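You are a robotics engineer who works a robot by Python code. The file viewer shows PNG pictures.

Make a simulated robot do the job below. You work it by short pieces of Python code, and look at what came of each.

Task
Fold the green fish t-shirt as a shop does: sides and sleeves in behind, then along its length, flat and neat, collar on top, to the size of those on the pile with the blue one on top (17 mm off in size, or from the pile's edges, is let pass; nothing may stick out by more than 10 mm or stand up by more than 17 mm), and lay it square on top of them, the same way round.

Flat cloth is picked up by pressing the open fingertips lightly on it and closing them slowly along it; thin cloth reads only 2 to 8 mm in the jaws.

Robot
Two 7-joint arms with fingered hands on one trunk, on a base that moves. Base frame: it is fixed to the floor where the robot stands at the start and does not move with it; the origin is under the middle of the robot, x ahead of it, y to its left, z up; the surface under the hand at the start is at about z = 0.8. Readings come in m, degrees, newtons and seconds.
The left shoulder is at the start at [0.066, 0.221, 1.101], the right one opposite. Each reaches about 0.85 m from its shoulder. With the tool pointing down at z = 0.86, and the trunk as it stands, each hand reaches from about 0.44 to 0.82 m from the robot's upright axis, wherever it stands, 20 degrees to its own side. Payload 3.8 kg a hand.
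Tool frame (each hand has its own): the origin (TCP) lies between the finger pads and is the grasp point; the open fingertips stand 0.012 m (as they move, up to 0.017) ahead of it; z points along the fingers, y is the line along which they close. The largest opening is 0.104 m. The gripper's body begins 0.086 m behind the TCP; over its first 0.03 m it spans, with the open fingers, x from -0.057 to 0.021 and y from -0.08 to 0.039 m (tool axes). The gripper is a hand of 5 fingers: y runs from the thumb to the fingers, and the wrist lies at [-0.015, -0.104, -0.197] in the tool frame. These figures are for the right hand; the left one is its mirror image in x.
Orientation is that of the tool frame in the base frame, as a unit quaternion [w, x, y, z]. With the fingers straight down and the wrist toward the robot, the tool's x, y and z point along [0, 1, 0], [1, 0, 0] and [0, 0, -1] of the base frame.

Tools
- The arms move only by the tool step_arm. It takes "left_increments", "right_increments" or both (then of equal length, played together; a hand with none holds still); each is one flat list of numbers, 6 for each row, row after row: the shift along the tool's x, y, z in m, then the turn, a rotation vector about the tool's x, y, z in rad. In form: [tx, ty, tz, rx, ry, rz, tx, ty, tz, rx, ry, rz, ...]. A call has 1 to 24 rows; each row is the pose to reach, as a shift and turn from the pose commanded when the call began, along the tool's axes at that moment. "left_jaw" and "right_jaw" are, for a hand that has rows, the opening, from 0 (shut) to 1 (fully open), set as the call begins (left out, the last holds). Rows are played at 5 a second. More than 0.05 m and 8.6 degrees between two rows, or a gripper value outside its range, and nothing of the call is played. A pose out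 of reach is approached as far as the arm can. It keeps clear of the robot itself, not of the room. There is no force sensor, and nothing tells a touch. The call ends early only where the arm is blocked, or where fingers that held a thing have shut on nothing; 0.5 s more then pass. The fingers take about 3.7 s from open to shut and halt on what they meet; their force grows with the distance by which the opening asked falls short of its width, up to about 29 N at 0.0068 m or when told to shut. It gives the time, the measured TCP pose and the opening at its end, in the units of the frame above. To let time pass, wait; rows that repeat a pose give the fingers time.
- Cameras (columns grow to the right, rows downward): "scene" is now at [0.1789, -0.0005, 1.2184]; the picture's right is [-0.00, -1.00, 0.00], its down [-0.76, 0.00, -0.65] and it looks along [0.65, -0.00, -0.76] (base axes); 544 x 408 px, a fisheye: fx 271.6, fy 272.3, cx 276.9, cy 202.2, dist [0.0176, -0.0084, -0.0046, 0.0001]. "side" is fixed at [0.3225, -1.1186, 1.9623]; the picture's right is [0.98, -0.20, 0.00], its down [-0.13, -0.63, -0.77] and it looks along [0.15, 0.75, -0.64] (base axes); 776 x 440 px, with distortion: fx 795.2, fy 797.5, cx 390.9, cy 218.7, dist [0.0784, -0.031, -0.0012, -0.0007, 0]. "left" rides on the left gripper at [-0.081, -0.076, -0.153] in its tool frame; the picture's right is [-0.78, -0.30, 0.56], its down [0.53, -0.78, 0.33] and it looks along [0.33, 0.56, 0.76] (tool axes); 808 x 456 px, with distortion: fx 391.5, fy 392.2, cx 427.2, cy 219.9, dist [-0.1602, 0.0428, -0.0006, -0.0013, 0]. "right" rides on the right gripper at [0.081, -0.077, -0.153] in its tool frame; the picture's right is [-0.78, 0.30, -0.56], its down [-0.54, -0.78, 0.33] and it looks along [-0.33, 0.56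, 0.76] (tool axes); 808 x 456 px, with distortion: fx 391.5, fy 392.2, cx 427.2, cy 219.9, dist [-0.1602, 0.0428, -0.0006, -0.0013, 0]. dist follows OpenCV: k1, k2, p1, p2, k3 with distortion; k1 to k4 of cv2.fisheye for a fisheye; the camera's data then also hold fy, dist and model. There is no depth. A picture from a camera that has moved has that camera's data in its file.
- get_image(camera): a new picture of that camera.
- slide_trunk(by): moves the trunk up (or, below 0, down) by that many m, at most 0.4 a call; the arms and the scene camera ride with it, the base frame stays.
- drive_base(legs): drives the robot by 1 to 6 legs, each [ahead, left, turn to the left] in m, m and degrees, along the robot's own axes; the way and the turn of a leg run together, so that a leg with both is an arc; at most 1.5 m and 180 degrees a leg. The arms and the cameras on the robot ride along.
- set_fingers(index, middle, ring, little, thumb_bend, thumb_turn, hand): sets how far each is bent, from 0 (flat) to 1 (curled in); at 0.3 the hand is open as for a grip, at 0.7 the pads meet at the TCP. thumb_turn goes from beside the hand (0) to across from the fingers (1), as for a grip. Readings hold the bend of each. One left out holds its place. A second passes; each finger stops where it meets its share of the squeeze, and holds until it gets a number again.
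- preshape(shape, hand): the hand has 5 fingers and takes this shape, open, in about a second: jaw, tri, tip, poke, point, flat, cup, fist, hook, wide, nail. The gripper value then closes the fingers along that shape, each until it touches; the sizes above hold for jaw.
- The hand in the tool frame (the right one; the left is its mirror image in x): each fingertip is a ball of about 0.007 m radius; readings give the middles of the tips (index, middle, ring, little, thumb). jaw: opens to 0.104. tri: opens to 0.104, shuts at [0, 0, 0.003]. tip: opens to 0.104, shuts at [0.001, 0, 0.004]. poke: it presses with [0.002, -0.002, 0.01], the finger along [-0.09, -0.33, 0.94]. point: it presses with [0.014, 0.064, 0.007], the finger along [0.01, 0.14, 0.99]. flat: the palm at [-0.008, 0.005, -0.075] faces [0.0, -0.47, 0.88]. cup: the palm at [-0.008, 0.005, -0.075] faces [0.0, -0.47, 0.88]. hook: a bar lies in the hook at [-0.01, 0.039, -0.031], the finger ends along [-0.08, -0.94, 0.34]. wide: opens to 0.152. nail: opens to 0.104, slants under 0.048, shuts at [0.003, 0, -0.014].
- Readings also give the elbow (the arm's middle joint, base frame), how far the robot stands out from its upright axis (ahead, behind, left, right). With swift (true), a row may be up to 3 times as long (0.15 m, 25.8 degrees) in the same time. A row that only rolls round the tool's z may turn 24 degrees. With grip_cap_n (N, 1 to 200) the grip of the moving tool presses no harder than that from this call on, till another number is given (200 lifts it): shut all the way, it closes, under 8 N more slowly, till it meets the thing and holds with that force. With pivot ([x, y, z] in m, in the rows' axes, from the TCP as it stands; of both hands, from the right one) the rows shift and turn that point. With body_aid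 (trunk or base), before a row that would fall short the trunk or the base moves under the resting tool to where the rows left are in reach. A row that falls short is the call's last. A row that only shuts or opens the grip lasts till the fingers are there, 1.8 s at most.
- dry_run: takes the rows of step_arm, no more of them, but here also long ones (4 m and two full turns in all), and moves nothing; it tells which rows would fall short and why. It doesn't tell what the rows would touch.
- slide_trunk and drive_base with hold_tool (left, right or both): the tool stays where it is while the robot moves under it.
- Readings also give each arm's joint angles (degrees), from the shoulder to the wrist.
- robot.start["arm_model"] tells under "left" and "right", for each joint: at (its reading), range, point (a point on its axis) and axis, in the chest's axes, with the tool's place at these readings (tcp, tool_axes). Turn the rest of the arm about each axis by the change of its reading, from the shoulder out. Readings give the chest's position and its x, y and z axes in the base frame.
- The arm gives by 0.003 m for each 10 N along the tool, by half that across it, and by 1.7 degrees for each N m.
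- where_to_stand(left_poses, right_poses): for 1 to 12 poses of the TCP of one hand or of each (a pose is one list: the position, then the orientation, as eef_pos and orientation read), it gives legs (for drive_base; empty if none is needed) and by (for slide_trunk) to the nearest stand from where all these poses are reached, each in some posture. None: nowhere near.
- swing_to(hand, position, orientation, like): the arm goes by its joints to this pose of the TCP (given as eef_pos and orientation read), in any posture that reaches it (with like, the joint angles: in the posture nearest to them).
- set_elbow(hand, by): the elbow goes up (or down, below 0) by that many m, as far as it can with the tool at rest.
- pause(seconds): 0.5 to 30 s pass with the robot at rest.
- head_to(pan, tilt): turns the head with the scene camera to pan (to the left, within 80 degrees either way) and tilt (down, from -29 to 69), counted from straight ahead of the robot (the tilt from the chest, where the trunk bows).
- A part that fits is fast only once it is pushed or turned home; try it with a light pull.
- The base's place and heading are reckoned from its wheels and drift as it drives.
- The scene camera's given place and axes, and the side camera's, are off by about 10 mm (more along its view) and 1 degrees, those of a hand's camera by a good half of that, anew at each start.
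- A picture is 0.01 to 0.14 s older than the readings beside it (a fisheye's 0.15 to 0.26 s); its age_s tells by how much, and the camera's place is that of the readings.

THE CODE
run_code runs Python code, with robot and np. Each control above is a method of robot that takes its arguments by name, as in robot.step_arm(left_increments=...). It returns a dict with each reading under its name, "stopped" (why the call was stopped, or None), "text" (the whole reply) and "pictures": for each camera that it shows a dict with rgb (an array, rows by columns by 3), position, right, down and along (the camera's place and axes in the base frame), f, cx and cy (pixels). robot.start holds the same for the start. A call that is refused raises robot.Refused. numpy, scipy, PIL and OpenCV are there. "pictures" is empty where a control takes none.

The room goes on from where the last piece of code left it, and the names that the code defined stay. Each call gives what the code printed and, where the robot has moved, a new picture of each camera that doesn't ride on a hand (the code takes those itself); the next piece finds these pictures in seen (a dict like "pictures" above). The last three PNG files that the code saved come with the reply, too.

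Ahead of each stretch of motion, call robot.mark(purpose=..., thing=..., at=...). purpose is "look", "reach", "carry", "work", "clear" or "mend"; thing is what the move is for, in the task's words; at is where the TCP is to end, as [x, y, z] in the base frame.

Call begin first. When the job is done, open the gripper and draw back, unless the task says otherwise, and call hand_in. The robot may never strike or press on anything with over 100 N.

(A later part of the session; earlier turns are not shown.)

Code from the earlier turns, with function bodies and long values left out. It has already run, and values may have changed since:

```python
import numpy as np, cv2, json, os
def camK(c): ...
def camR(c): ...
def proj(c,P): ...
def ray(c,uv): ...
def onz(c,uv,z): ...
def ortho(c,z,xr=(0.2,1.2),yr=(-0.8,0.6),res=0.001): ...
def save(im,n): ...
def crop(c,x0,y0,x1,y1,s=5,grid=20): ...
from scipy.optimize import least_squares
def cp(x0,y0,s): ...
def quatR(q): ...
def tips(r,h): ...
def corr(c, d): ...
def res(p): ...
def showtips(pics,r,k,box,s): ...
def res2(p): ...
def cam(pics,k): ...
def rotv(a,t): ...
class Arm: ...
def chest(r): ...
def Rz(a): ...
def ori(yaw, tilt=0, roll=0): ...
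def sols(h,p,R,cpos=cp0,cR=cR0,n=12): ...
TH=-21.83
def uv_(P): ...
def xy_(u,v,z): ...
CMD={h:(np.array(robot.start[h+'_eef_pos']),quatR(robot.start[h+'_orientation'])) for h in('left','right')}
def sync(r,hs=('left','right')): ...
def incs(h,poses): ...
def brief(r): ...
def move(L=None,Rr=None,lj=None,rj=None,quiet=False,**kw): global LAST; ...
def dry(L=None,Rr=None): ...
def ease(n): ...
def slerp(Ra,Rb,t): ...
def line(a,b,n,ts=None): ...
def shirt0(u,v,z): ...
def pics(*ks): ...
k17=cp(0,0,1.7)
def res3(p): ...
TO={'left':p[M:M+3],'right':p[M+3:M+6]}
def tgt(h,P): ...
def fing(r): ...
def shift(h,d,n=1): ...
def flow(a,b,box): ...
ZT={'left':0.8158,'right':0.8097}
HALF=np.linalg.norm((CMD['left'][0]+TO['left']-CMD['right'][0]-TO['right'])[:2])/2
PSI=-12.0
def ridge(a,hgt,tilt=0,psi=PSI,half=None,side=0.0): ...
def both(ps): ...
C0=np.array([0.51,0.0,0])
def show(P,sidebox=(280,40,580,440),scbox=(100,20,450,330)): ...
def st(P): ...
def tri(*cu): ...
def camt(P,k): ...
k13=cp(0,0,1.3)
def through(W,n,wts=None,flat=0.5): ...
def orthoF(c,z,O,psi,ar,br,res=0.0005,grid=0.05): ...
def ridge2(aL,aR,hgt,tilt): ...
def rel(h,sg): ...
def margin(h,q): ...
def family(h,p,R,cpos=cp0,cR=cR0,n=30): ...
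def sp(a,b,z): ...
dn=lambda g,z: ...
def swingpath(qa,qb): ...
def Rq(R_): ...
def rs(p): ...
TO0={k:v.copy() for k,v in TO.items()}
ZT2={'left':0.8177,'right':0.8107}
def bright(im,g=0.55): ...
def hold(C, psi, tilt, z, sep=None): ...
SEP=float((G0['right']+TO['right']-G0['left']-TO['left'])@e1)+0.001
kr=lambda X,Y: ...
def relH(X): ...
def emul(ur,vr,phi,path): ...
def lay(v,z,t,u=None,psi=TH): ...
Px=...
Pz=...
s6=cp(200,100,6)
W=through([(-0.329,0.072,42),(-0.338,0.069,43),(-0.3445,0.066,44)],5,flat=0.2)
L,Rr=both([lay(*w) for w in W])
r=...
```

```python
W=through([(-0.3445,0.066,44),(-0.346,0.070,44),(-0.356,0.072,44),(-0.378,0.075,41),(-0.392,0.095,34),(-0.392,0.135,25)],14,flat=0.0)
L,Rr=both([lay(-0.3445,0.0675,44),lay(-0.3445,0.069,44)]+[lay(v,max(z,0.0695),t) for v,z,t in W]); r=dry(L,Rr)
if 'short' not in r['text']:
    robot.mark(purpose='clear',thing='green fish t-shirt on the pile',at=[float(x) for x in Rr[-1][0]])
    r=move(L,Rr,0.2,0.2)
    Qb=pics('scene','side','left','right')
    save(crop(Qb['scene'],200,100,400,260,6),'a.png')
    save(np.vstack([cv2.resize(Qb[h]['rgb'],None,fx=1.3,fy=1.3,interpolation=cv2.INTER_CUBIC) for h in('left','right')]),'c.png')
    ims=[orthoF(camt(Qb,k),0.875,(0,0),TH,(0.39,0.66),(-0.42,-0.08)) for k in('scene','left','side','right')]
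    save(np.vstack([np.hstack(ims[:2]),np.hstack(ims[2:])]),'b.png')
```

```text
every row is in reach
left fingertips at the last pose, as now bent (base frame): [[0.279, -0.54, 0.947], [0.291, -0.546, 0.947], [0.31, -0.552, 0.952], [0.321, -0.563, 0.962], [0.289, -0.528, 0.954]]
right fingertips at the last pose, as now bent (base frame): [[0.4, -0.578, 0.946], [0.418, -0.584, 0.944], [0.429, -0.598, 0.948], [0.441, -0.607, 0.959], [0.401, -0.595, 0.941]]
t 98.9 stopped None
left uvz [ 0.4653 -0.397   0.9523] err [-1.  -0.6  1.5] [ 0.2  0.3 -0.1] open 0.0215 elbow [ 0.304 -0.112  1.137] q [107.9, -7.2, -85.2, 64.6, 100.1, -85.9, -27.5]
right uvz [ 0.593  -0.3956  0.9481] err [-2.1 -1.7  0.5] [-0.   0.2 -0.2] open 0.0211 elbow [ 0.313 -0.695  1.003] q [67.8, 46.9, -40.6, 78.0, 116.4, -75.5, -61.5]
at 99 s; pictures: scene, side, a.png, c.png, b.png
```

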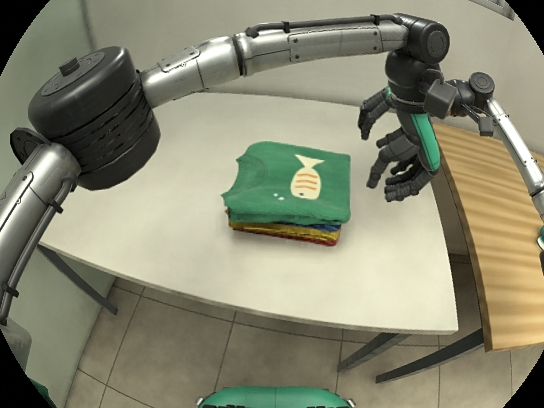

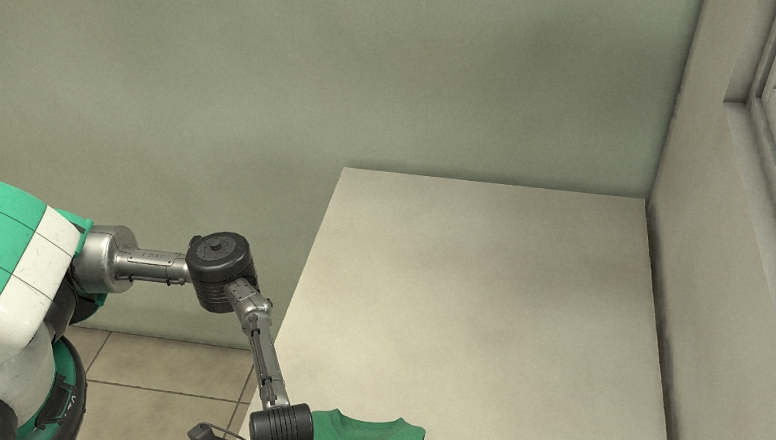

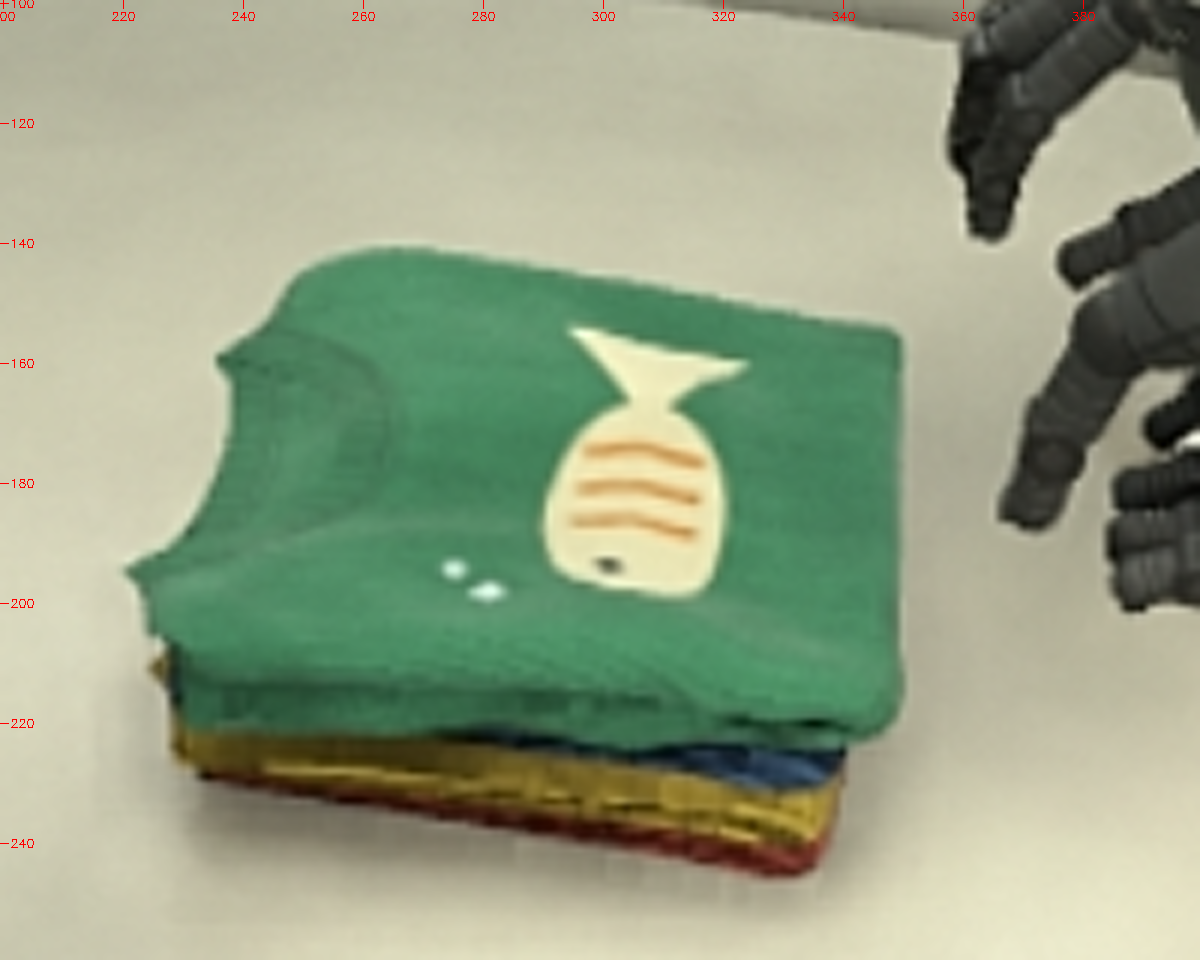

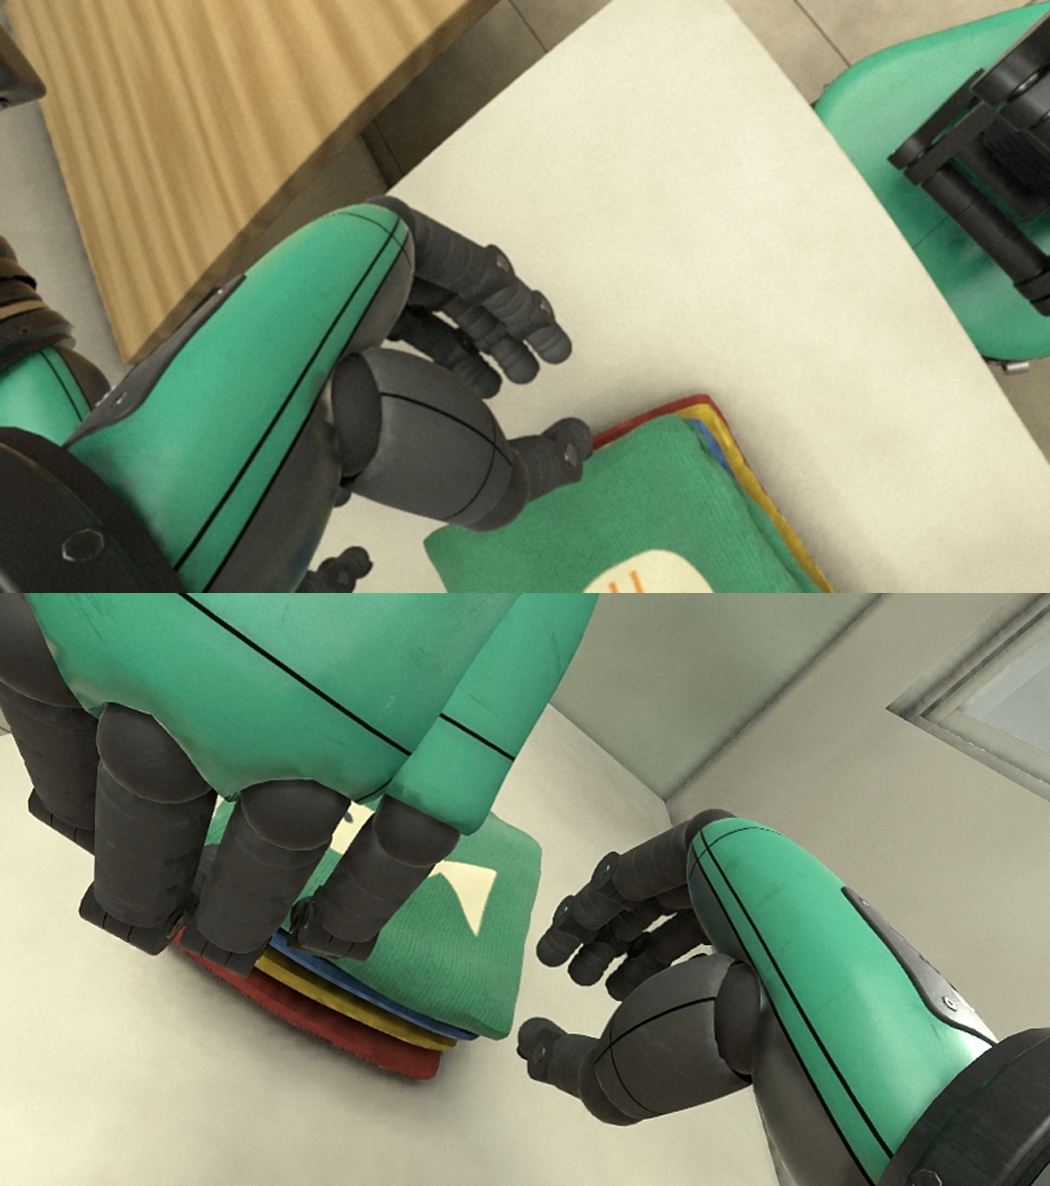

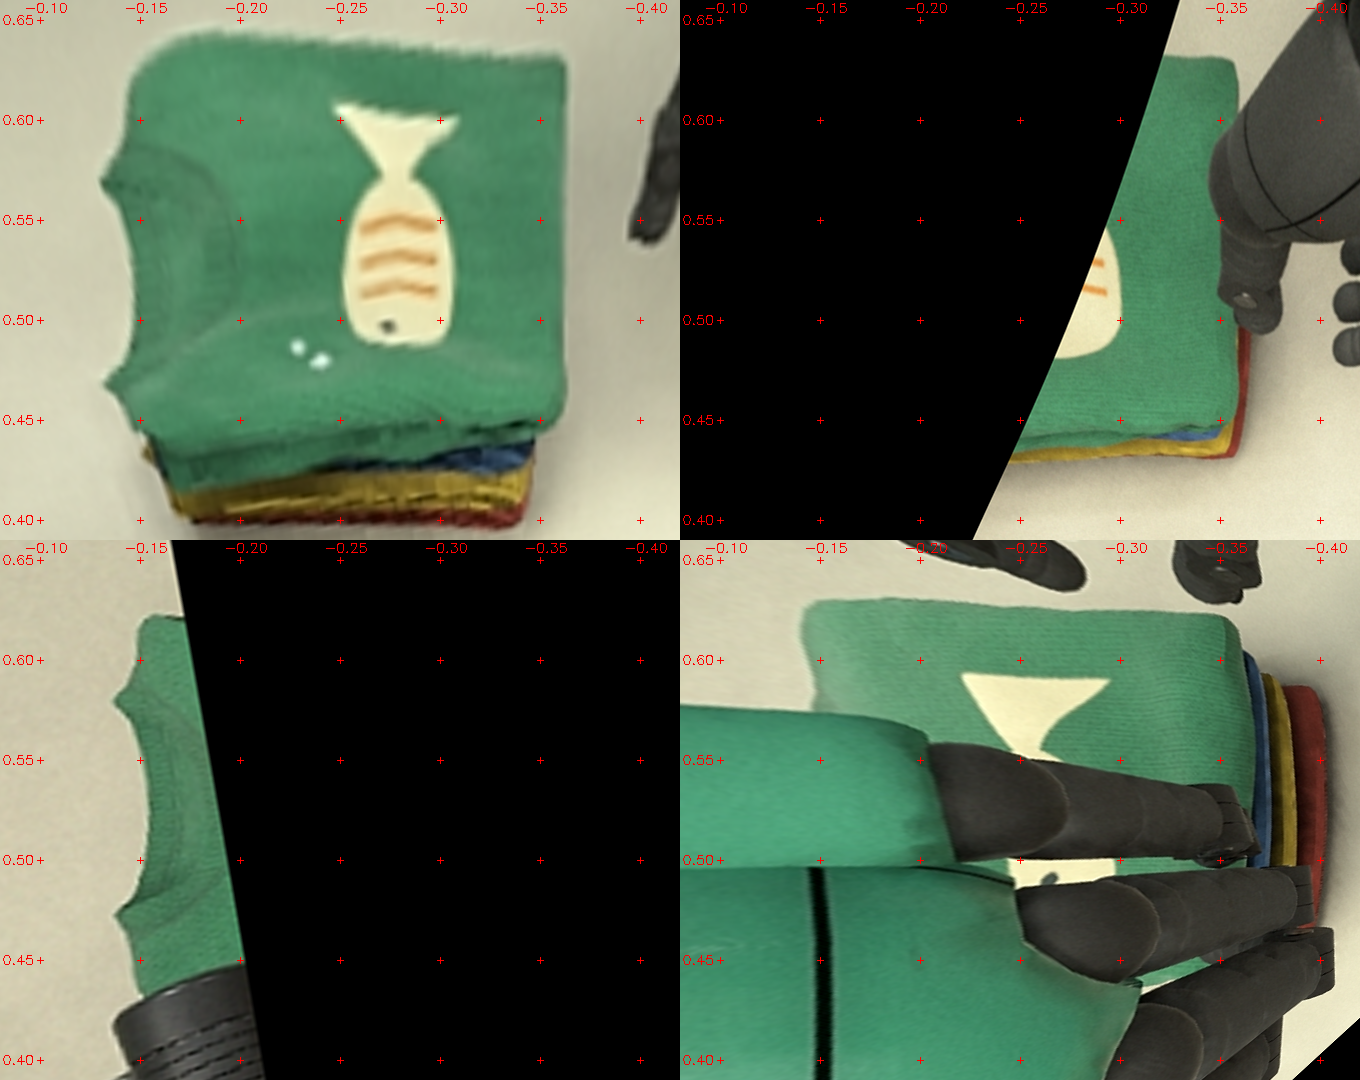

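```python
def posepath(h,Wp,n,flat=0.2):
    # Wp rows: u,v,z,yaw,tilt
    return [(xy_(u,v,z),ori(yw,t)) for u,v,z,yw,t in through(Wp,n,wts=3,flat=flat)]
def curw(h,yaw,t): return tuple(uv_(CMD[h][0]))+(yaw,t)
L=posepath('left',[curw('left',TH-90,-25),(0.47,-0.32,0.99,-95,-15),(0.50,-0.18,1.0,-62,-4),(0.53,-0.08,0.975,-35,0)],18)
Rr=posepath('right',[curw('right',TH+90,25),(0.585,-0.42,0.975,50,15),(0.57,-0.435,0.985,25,5),(0.55,-0.43,0.975,5,0)],18)
r=dry(L,Rr)
if 'short' not in r['text']:
    robot.mark(purpose='clear',thing='green fish t-shirt on the pile',at=[float(x) for x in Rr[-1][0]])
    r=move(L,Rr)
    Qc=pics('scene','side','left','right')
    save(cv2.resize(Qc['left']['rgb'],None,fx=1.7,fy=1.7,interpolation=cv2.INTER_CUBIC),'a.png')
    save(cv2.resize(Qc['right']['rgb'],None,fx=1.7,fy=1.7,interpolation=cv2.INTER_CUBIC),'b.png')
    ims=[orthoF(camt(Qc,k),0.878,(0,0),TH,(0.39,0.66),(-0.42,-0.08)) for k in('scene','left','side','right')]
    save(np.vstack([np.hstack(ims[:2]),np.hstack(ims[2:])]),'c.png')
```

```text
every row is in reach
left fingertips at the last pose, as now bent (base frame): [[0.472, -0.287, 0.972], [0.483, -0.274, 0.972], [0.492, -0.261, 0.975], [0.503, -0.249, 0.988], [0.447, -0.262, 0.973]]
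right fingertips at the last pose, as now bent (base frame): [[0.365, -0.597, 0.971], [0.366, -0.614, 0.971], [0.369, -0.631, 0.975], [0.372, -0.646, 0.987], [0.331, -0.606, 0.973]]
t 102.9 stopped None
left uvz [ 0.5301 -0.0814  0.9766] err [-0.4 -1.4  1.6] [0.  0.2 0. ] open 0.0215 elbow [0.17  0.15  1.124] q [107.5, 53.0, -85.5, 104.2, 77.8, -65.9, 31.2]
right uvz [ 0.5484 -0.4319  0.9761] err [-2.2 -1.2  1.1] [ 0.2  0.3 -0.2] open 0.0211 elbow [ 0.286 -0.746  1.06 ] q [80.1, 61.6, -53.1, 115.6, 69.0, -79.3, 32.3]
at 103 s; pictures: scene, side, a.png, b.png, c.png
```

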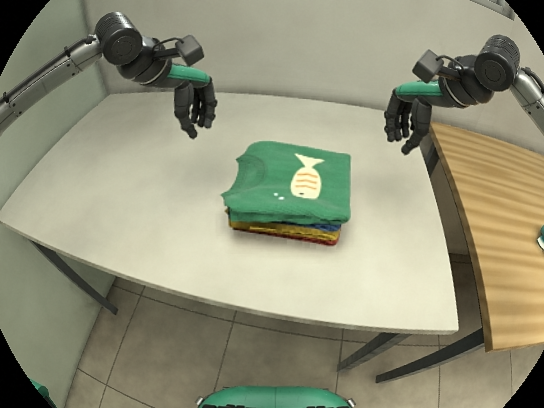

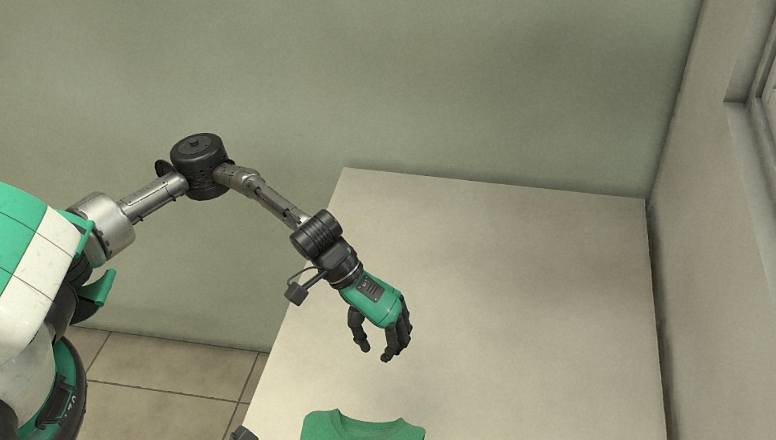

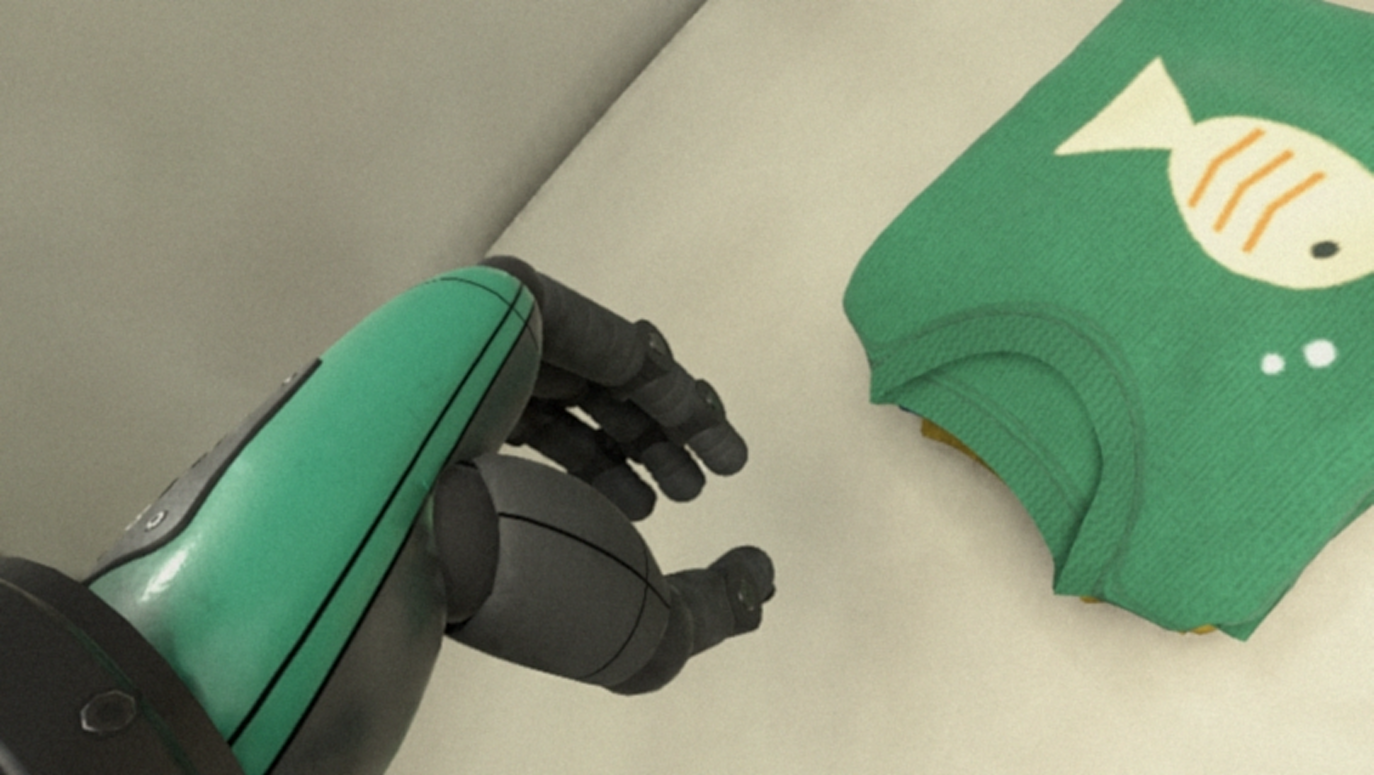

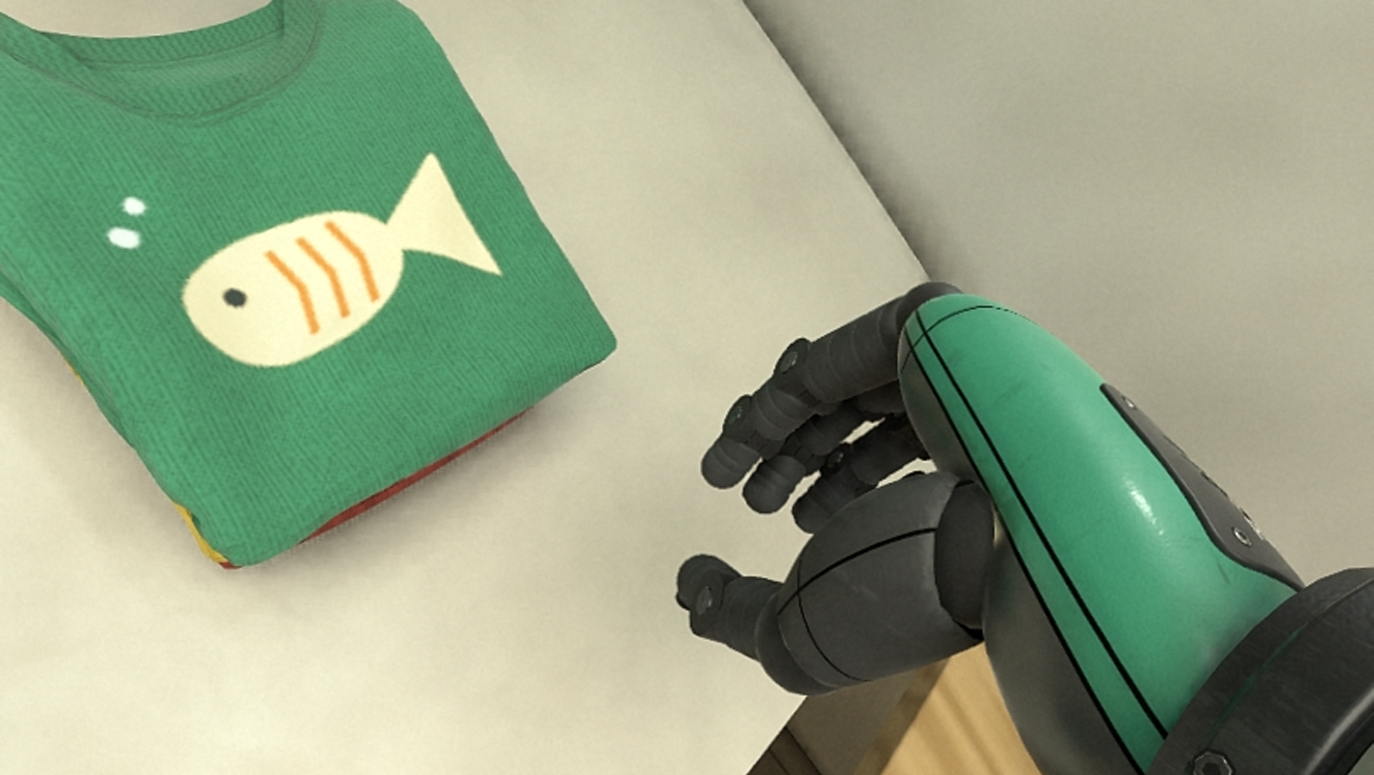

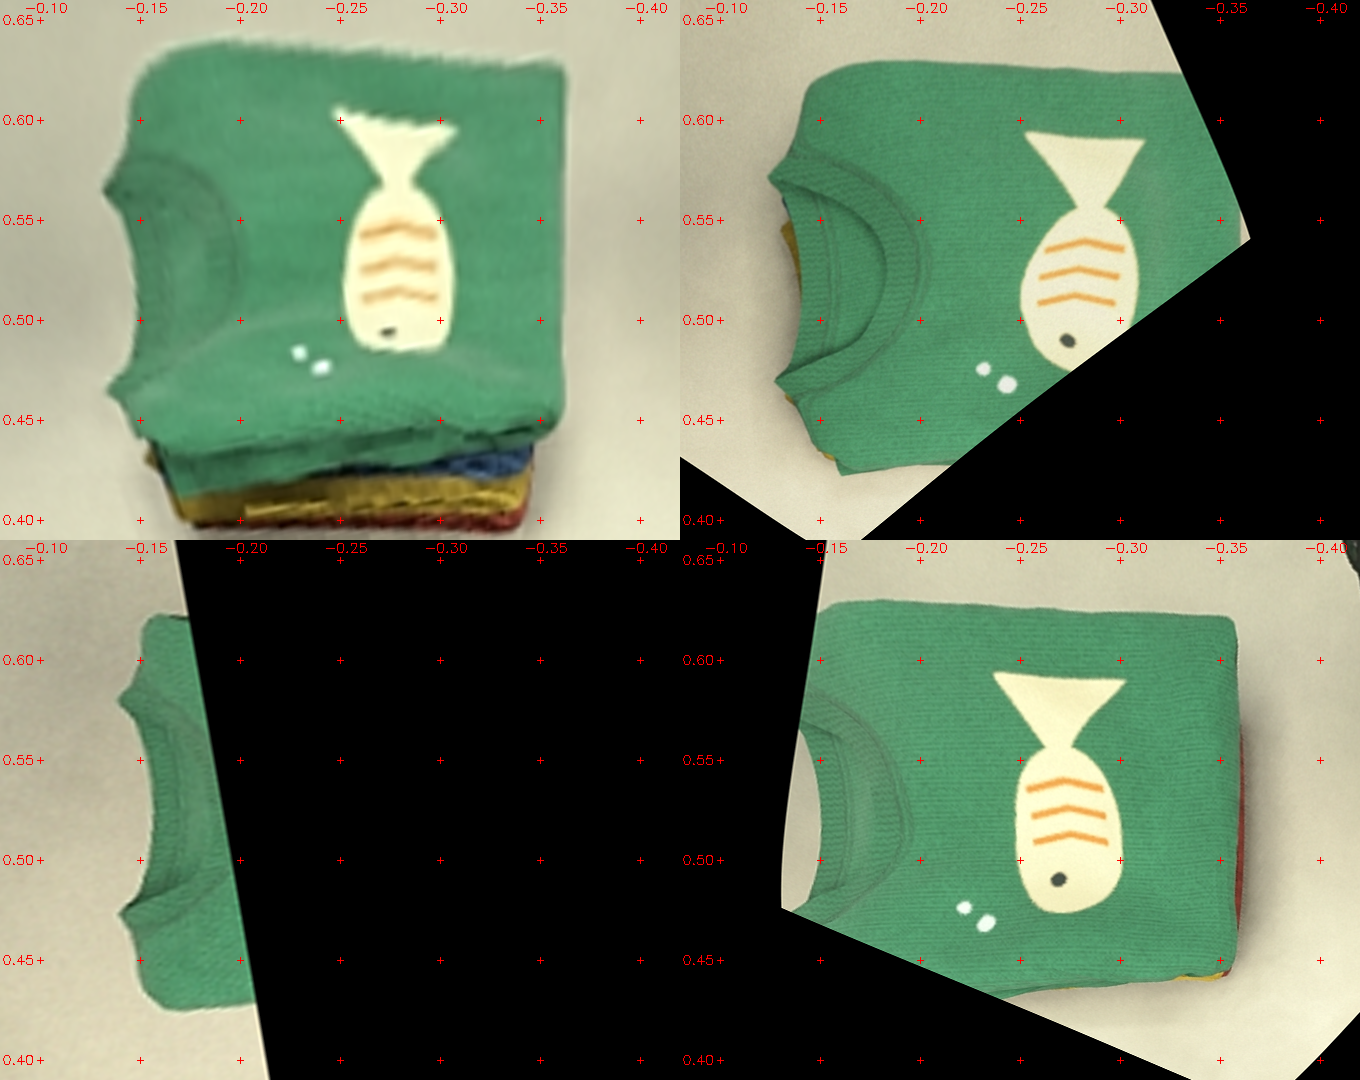

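```python
save(crop(Qc['scene'],210,130,360,255,8),'b.png')
s8=cp(210,130,8)
def rawortho(c,z,us,vs):
    U,V=np.meshgrid(us,vs,indexing='ij'); c_,s_=np.cos(np.radians(TH)),np.sin(np.radians(TH))
    P=np.stack([c_*U-s_*V,s_*U+c_*V,np.zeros_like(U)+z],-1); uv=proj(c,P).astype(np.float32)
    g=c['rgb'].astype(np.float32); ok=(uv[...,0]>2)&(uv[...,0]<g.shape[1]-3)&(uv[...,1]>2)&(uv[...,1]<g.shape[0]-3)
    return cv2.remap(g,uv[...,0],uv[...,1],cv2.INTER_CUBIC),ok
def refine(P,ob,fixed=('scene',)):
    ks=sorted({k for v in ob.values() for k in v}); fr=[k for k in ks if k not in fixed]; ns=list(ob)
    X0=np.array([tri(*[(camt(P,k),uv) for k,uv in ob[n].items()])[0] for n in ns])
    def cs(p):
        C={k:camt(P,k) for k in ks}
        for i,k in enumerate(fr): C[k]=corr(C[k],p[6*i:6*i+6])
        return C
    def rs(p):
        C=cs(p); X=p[6*len(fr):].reshape(-1,3); out=[]
        for j,n in enumerate(ns):
            for k,uv in ob[n].items(): out+=list((proj(C[k],X[j])-uv)/0.5)
        for i in range(len(fr)): out+=list(p[6*i:6*i+3]/0.002)+list(p[6*i+3:6*i+6]/np.radians(0.25))
        return np.array(out)
    f=least_squares(rs,np.r_[np.zeros(6*len(fr)),X0.ravel()]); X=f.x[6*len(fr):].reshape(-1,3)
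    print('cost',round(f.cost,1)); 
    for n,x in zip(ns,X): print(n,uv_(x).round(4))
    return cs(f.x)
ob={'eye':{'left':k17(1324,249),'right':k17(234,297),'scene':s6(608,565)},'b1':{'left':k17(1320,353),'right':k17(124,238),'scene':s6(488,591)},'b2':{'left':k17(1272,363),'right':k17(134,206),'scene':s6(454,569)},
't1':{'left':k17(1053,154),'right':k17(432,151),'scene':s6(566,327)},'t2':{'left':k17(1160,56),'right':k17(502,275),'scene':s6(752,363)},
'n1':{'left':k17(1171,150),'right':k17(386,224)},'n2':{'left':k17(1195,126),'right':k17(403,249)},
'colN':{'left':k17(1054,596),'scene':s6(122,570)},'colF':{'left':k17(870,403),'scene':s6(215,358)}}
CC=refine(Qc,ob)
us=np.arange(0.65,0.40,-0.0005); vs=np.arange(-0.11,-0.38,-0.0005)
def sweep(cs,zs,sig=9):
    S=[]
    for z in zs:
        F_=[]
        for c in cs:
            im,ok=rawortho(c,z,us,vs); g=np.log(im.mean(-1).clip(5)); g=cv2.GaussianBlur(g,(0,0),1.0)-cv2.GaussianBlur(g,(0,0),5)
            g=g/np.sqrt(cv2.GaussianBlur(g*g,(0,0),4)+1e-6); F_.append(g*ok)
        S.append(cv2.GaussianBlur(F_[0]*F_[1],(0,0),sig))
    S=np.array(S); return zs[S.argmax(0)],S.max(0)
zs=np.arange(0.855,0.912,0.0005)
Hm,Sm=sweep([CC['left'],CC['right']],zs)
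def showH(Hm,Sm,name,lo=0.86,hi=0.905,th=0.2):
    col=cv2.applyColorMap((np.clip((Hm-lo)/(hi-lo),0,1)*255).astype(np.uint8),cv2.COLORMAP_JET)[...,::-1].copy(); col[Sm<th]=40
    col=cv2.resize(col,None,fx=2,fy=2,interpolation=cv2.INTER_NEAREST)
    for i in range(20,len(us),40):
        for j in range(20,len(vs),40):
            if Sm[i,j]>th: cv2.putText(col,f'{(Hm[i,j]-0.8)*1e3:.0f}',(2*j-10,2*i+5),0,0.55,(0,0,0),2)
    for i in range(20,len(us),40): cv2.putText(col,f'{us[i]:.2f}',(0,2*i+5),0,0.45,(255,255,255),1)
    for j in range(20,len(vs),40): cv2.putText(col,f'{vs[j]:.2f}',(2*j-20,12),0,0.45,(255,255,255),1)
    save(col,name); print('pcts',np.percentile(Hm[Sm>th+0.1],[5,25,50,75,95,99]).round(4))
showH(Hm,Sm,'a.png')
```

```text
cost 4.2
eye [ 0.4888 -0.274   0.8824]
b1 [ 0.4668 -0.2422  0.8876]
b2 [ 0.4746 -0.2312  0.8868]
t1 [ 0.5842 -0.2479  0.8929]
t2 [ 0.5835 -0.3091  0.8874]
n1 [ 0.5491 -0.2726  0.8928]
n2 [ 0.549  -0.2852  0.8932]
colN [ 0.47   -0.1287  0.8705]
colF [ 0.5783 -0.1253  0.8648]
pcts [0.8635 0.8815 0.887  0.893  0.905  0.9115]
at 103 s; pictures: b.png, a.png
```

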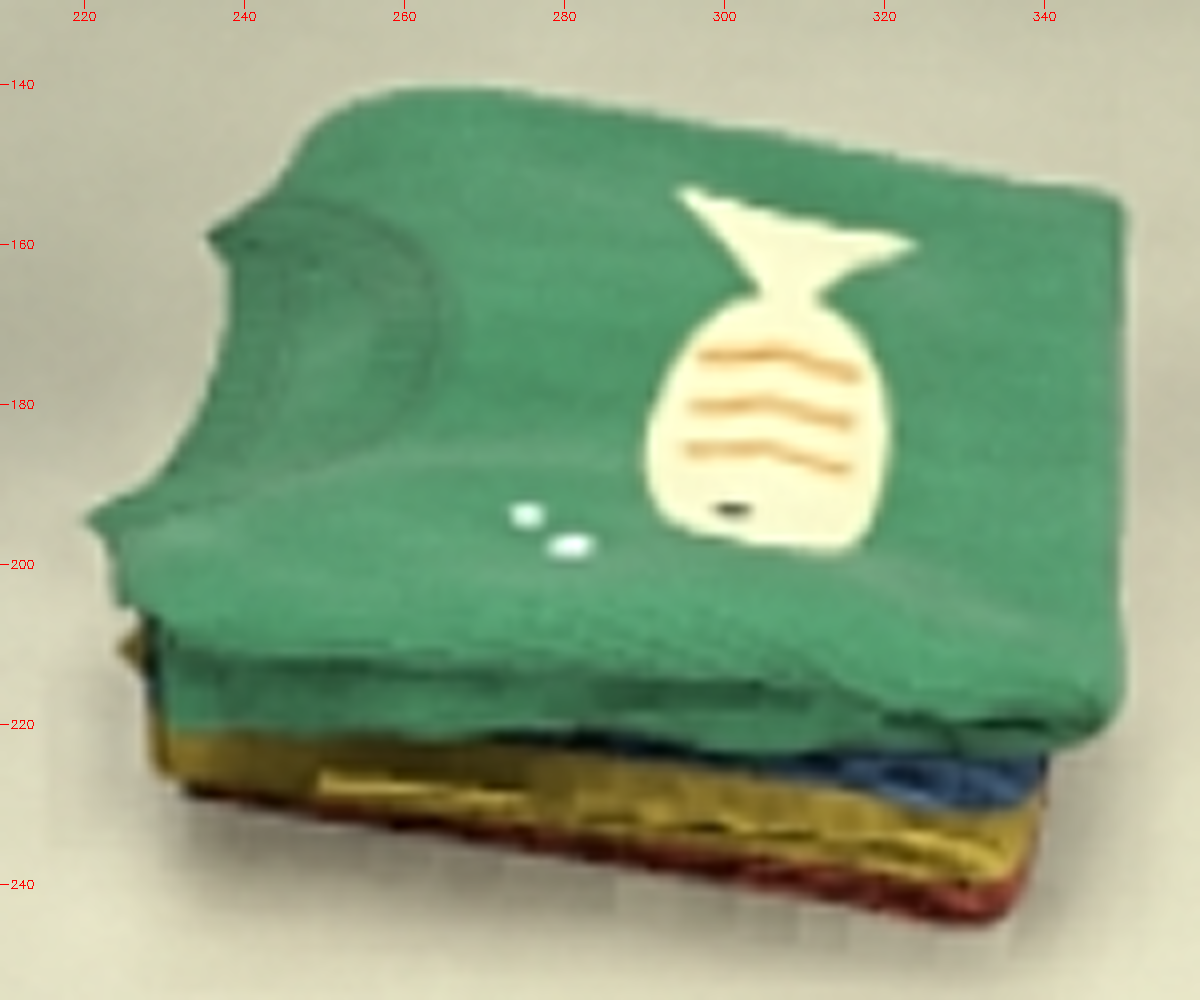

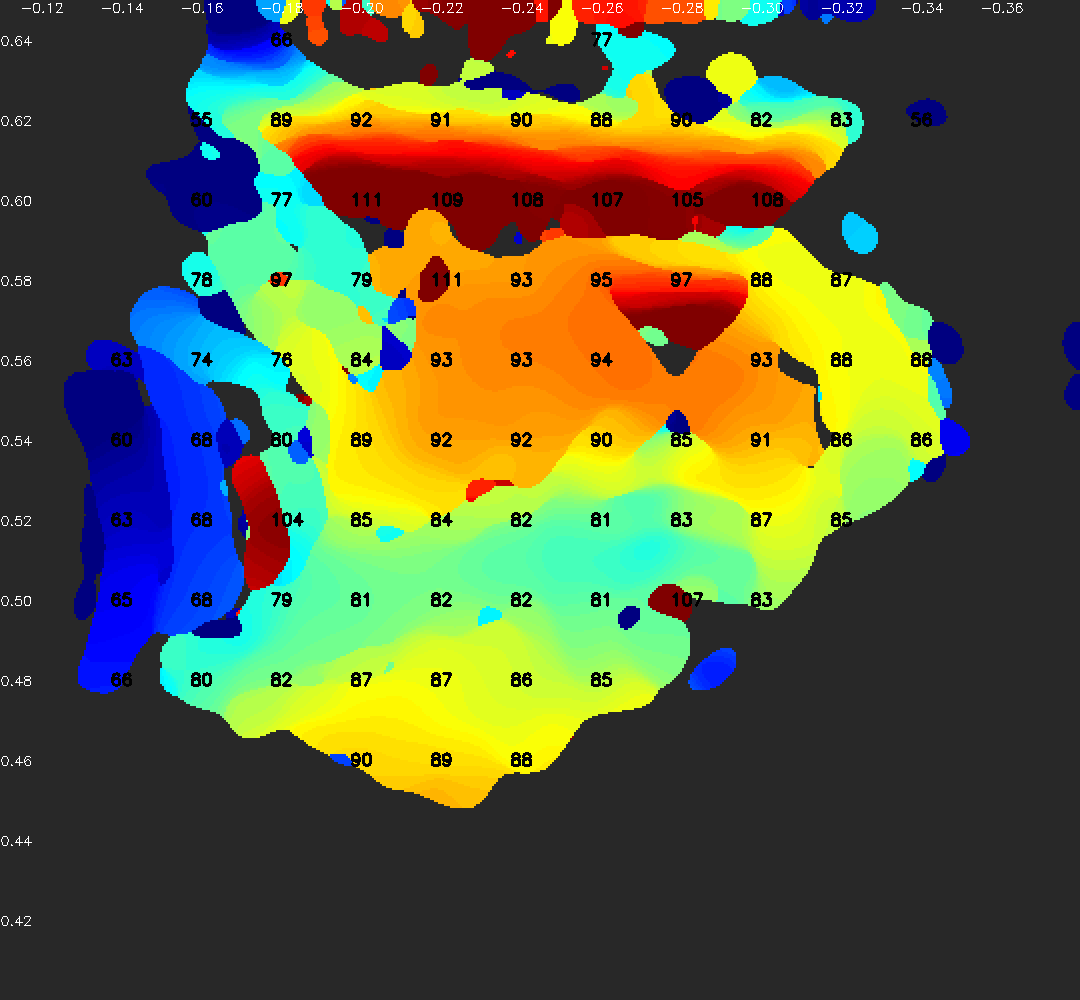

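```python
UC=0.531
def layw(h,v,z,t):
    g=lay(v,z,t)[0 if h=='left' else 1]; return tuple(uv_(g[0]))+((TH-90,-t) if h=='left' else (TH+90,t))
L=posepath('left',[curw('left',-35,0),(0.50,-0.18,1.0,-62,-4),(0.47,-0.32,0.985,-95,-15),layw('left',-0.385,0.125,30),layw('left',-0.382,0.080,44)],23,0.3)
Rr=posepath('right',[curw('right',5,0),(0.57,-0.435,0.98,25,5),(0.585,-0.42,0.965,50,15),layw('right',-0.39,0.125,30),layw('right',-0.382,0.080,44)],23,0.3)
W=through([(-0.382,0.080,44),(-0.366,0.068,47),(-0.338,0.067,47)],7)
L2,R2=both([lay(*w) for w in W])
L3,R3=both([lay(*w) for w in [(-0.31,0.11,42),(-0.25,0.19,33),(-0.22,0.30,12)]])
r=dry(L+L2[-1:],Rr+R2[-1:]); r=dry(L[1::2]+L[-1:]+L2+L3,Rr[1::2]+Rr[-1:]+R2+R3)
```

```text
every row is in reach
left fingertips at the last pose, as now bent (base frame): [[0.297, -0.497, 0.867], [0.313, -0.504, 0.866], [0.327, -0.512, 0.868], [0.337, -0.528, 0.876], [0.311, -0.478, 0.893]]
right fingertips at the last pose, as now bent (base frame): [[0.424, -0.523, 0.891], [0.44, -0.529, 0.891], [0.455, -0.537, 0.894], [0.466, -0.55, 0.904], [0.42, -0.548, 0.866]]
every row is in reach
left fingertips at the last pose, as now bent (base frame): [[0.338, -0.396, 1.11], [0.354, -0.403, 1.11], [0.368, -0.409, 1.113], [0.381, -0.42, 1.125], [0.356, -0.366, 1.118]]
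right fingertips at the last pose, as now bent (base frame): [[0.47, -0.41, 1.112], [0.486, -0.416, 1.111], [0.502, -0.422, 1.116], [0.516, -0.428, 1.128], [0.463, -0.444, 1.105]]
at 103 s; pictures: scene, side
```

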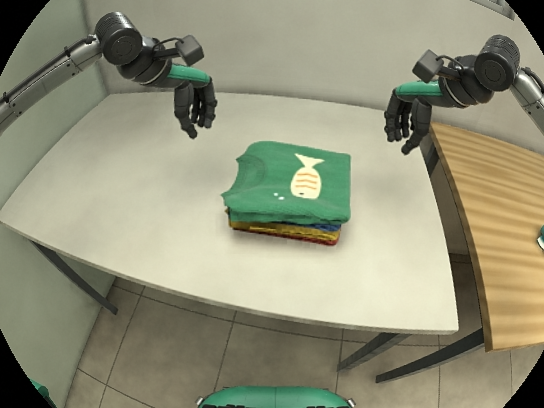

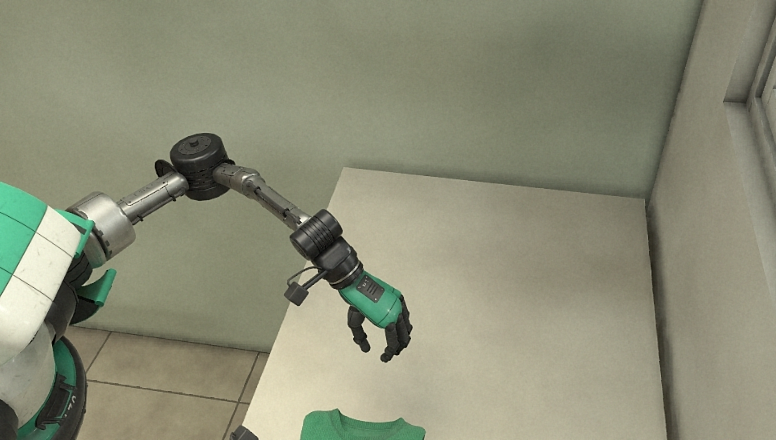

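```python
import inspect
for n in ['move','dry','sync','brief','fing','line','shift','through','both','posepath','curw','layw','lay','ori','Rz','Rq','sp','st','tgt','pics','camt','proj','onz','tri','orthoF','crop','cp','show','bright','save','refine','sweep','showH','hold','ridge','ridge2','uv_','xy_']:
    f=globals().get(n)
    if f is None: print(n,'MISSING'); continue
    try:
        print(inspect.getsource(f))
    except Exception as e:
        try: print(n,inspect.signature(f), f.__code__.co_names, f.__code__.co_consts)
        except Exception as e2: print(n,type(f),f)
print(TO,TO0,ZT,ZT2,C0,PSI,HALF,SEP,UC)
print(CMD)
```

```text
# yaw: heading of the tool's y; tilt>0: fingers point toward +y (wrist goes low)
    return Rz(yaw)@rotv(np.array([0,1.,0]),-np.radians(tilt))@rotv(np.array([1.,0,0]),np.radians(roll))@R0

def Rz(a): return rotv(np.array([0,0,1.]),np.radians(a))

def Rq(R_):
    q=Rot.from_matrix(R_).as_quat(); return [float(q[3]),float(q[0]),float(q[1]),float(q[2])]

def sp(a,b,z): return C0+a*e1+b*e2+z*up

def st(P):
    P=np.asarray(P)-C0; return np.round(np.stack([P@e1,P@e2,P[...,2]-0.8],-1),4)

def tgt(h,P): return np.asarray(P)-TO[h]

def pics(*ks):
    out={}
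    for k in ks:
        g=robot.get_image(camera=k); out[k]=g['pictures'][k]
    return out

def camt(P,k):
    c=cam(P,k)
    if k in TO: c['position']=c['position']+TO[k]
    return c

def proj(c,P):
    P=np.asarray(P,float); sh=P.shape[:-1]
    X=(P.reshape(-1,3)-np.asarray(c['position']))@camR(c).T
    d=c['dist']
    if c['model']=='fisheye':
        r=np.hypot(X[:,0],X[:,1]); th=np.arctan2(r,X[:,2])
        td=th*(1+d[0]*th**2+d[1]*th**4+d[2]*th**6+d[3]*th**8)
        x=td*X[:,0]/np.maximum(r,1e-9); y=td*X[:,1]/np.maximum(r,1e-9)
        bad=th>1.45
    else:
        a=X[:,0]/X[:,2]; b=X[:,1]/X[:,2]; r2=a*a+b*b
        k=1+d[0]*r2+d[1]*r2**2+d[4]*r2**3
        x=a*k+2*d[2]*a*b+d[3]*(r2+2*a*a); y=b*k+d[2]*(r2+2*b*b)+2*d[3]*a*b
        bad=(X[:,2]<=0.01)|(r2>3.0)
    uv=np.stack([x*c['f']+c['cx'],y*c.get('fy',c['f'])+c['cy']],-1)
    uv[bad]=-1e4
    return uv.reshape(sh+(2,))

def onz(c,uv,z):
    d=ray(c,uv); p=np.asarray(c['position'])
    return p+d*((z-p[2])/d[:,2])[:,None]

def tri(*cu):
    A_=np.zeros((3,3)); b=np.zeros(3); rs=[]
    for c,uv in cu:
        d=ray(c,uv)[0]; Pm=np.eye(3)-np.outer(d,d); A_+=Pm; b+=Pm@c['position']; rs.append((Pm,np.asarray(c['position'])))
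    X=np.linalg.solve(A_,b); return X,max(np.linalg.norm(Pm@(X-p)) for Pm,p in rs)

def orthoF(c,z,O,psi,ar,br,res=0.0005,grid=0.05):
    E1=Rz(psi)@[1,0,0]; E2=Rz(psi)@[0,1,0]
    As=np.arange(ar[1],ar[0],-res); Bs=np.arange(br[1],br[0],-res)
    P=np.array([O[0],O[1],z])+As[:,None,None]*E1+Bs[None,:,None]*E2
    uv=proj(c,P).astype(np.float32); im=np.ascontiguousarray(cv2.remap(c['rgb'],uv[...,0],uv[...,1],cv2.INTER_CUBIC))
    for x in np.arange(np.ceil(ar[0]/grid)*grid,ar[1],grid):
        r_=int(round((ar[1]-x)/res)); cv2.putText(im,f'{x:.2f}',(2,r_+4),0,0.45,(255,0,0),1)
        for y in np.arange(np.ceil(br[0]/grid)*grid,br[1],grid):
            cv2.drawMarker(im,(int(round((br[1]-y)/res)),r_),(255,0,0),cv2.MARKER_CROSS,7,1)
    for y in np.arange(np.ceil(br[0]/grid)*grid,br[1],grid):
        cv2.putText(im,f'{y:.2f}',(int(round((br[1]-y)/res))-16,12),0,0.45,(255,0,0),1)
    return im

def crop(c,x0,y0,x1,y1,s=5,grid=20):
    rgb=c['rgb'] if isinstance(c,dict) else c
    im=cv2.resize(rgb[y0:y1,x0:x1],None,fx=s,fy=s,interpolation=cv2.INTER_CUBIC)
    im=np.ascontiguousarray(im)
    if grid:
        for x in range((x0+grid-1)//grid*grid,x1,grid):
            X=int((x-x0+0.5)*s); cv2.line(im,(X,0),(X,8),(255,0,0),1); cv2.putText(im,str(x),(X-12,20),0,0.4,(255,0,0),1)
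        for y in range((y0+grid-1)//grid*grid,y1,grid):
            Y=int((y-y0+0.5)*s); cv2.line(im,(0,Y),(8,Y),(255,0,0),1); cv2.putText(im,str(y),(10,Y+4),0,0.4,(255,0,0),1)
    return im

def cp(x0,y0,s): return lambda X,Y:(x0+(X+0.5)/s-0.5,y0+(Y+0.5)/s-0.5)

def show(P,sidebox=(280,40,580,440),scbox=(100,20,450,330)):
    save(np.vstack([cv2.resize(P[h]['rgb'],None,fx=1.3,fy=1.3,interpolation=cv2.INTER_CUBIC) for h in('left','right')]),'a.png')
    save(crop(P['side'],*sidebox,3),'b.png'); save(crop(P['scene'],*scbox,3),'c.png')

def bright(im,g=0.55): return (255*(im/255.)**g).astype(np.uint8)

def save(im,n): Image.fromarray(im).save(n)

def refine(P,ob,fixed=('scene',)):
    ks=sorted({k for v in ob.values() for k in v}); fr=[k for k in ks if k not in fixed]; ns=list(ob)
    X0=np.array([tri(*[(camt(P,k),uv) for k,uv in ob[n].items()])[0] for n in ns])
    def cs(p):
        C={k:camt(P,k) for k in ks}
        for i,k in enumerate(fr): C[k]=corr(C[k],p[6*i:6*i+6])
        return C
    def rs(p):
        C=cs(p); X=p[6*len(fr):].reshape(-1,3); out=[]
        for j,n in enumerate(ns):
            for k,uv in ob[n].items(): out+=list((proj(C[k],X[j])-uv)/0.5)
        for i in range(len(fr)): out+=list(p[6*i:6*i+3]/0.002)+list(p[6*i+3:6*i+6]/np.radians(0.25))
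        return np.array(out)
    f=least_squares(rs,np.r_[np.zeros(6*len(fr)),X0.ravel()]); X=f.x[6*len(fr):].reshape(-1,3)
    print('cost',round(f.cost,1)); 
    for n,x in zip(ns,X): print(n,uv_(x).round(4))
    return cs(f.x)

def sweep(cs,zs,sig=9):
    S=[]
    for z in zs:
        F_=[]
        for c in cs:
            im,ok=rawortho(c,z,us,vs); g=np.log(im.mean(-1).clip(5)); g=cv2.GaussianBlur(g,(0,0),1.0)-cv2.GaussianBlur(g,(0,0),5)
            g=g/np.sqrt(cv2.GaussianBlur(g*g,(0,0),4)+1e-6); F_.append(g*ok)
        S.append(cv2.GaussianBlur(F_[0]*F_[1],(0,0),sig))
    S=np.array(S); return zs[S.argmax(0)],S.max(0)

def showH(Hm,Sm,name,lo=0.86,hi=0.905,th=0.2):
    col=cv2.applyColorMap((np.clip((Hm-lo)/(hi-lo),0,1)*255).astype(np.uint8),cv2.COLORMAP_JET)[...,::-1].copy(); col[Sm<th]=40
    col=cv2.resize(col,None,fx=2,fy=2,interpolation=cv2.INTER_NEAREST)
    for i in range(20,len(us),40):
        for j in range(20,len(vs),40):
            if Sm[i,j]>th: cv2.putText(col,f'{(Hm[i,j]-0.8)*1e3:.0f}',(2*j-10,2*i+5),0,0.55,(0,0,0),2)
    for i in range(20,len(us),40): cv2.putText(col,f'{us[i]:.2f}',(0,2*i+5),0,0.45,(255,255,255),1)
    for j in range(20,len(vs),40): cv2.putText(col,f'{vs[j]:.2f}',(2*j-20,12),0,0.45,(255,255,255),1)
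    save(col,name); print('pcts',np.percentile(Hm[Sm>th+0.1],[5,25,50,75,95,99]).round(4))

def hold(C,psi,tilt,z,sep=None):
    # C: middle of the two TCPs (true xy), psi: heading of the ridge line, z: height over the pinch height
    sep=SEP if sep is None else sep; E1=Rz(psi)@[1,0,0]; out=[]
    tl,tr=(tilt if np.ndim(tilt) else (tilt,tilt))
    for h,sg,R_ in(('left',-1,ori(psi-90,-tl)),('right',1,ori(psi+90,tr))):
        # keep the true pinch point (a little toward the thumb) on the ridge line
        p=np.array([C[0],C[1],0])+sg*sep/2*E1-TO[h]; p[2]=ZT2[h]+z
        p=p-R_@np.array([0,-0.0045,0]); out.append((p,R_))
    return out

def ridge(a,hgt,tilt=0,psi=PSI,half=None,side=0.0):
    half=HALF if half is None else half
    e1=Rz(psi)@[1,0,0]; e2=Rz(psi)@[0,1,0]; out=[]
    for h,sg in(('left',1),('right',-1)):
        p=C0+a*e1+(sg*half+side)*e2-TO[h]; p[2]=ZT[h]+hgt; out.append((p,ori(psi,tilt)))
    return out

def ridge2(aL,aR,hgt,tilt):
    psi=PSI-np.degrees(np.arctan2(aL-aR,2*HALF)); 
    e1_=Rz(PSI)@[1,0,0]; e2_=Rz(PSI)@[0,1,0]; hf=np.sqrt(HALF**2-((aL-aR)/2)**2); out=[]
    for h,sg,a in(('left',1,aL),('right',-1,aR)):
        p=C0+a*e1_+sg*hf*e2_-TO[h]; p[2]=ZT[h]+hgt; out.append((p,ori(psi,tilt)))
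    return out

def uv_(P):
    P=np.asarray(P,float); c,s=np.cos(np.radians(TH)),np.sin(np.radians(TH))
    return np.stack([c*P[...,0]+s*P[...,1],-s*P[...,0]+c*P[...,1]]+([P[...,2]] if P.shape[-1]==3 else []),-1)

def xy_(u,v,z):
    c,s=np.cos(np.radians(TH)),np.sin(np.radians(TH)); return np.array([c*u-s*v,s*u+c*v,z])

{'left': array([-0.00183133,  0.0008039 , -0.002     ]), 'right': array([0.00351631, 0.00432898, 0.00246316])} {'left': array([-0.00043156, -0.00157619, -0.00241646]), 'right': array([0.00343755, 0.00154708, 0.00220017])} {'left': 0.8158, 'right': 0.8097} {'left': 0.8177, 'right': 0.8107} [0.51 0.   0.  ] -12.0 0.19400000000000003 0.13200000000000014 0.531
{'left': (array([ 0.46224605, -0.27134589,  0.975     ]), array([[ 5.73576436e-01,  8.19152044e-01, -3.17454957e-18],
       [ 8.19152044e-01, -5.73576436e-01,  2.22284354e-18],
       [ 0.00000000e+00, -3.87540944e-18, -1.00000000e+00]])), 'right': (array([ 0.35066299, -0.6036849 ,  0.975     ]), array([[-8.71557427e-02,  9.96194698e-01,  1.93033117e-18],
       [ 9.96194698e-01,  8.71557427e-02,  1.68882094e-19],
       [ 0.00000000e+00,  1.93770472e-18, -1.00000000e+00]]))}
at 103 s; pictures: none, as the robot has not moved
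```

```python
import io,contextlib
P=pics('scene','side','left','right'); show(P)
```

```text
at 103 s; pictures: a.png, b.png, c.png
```

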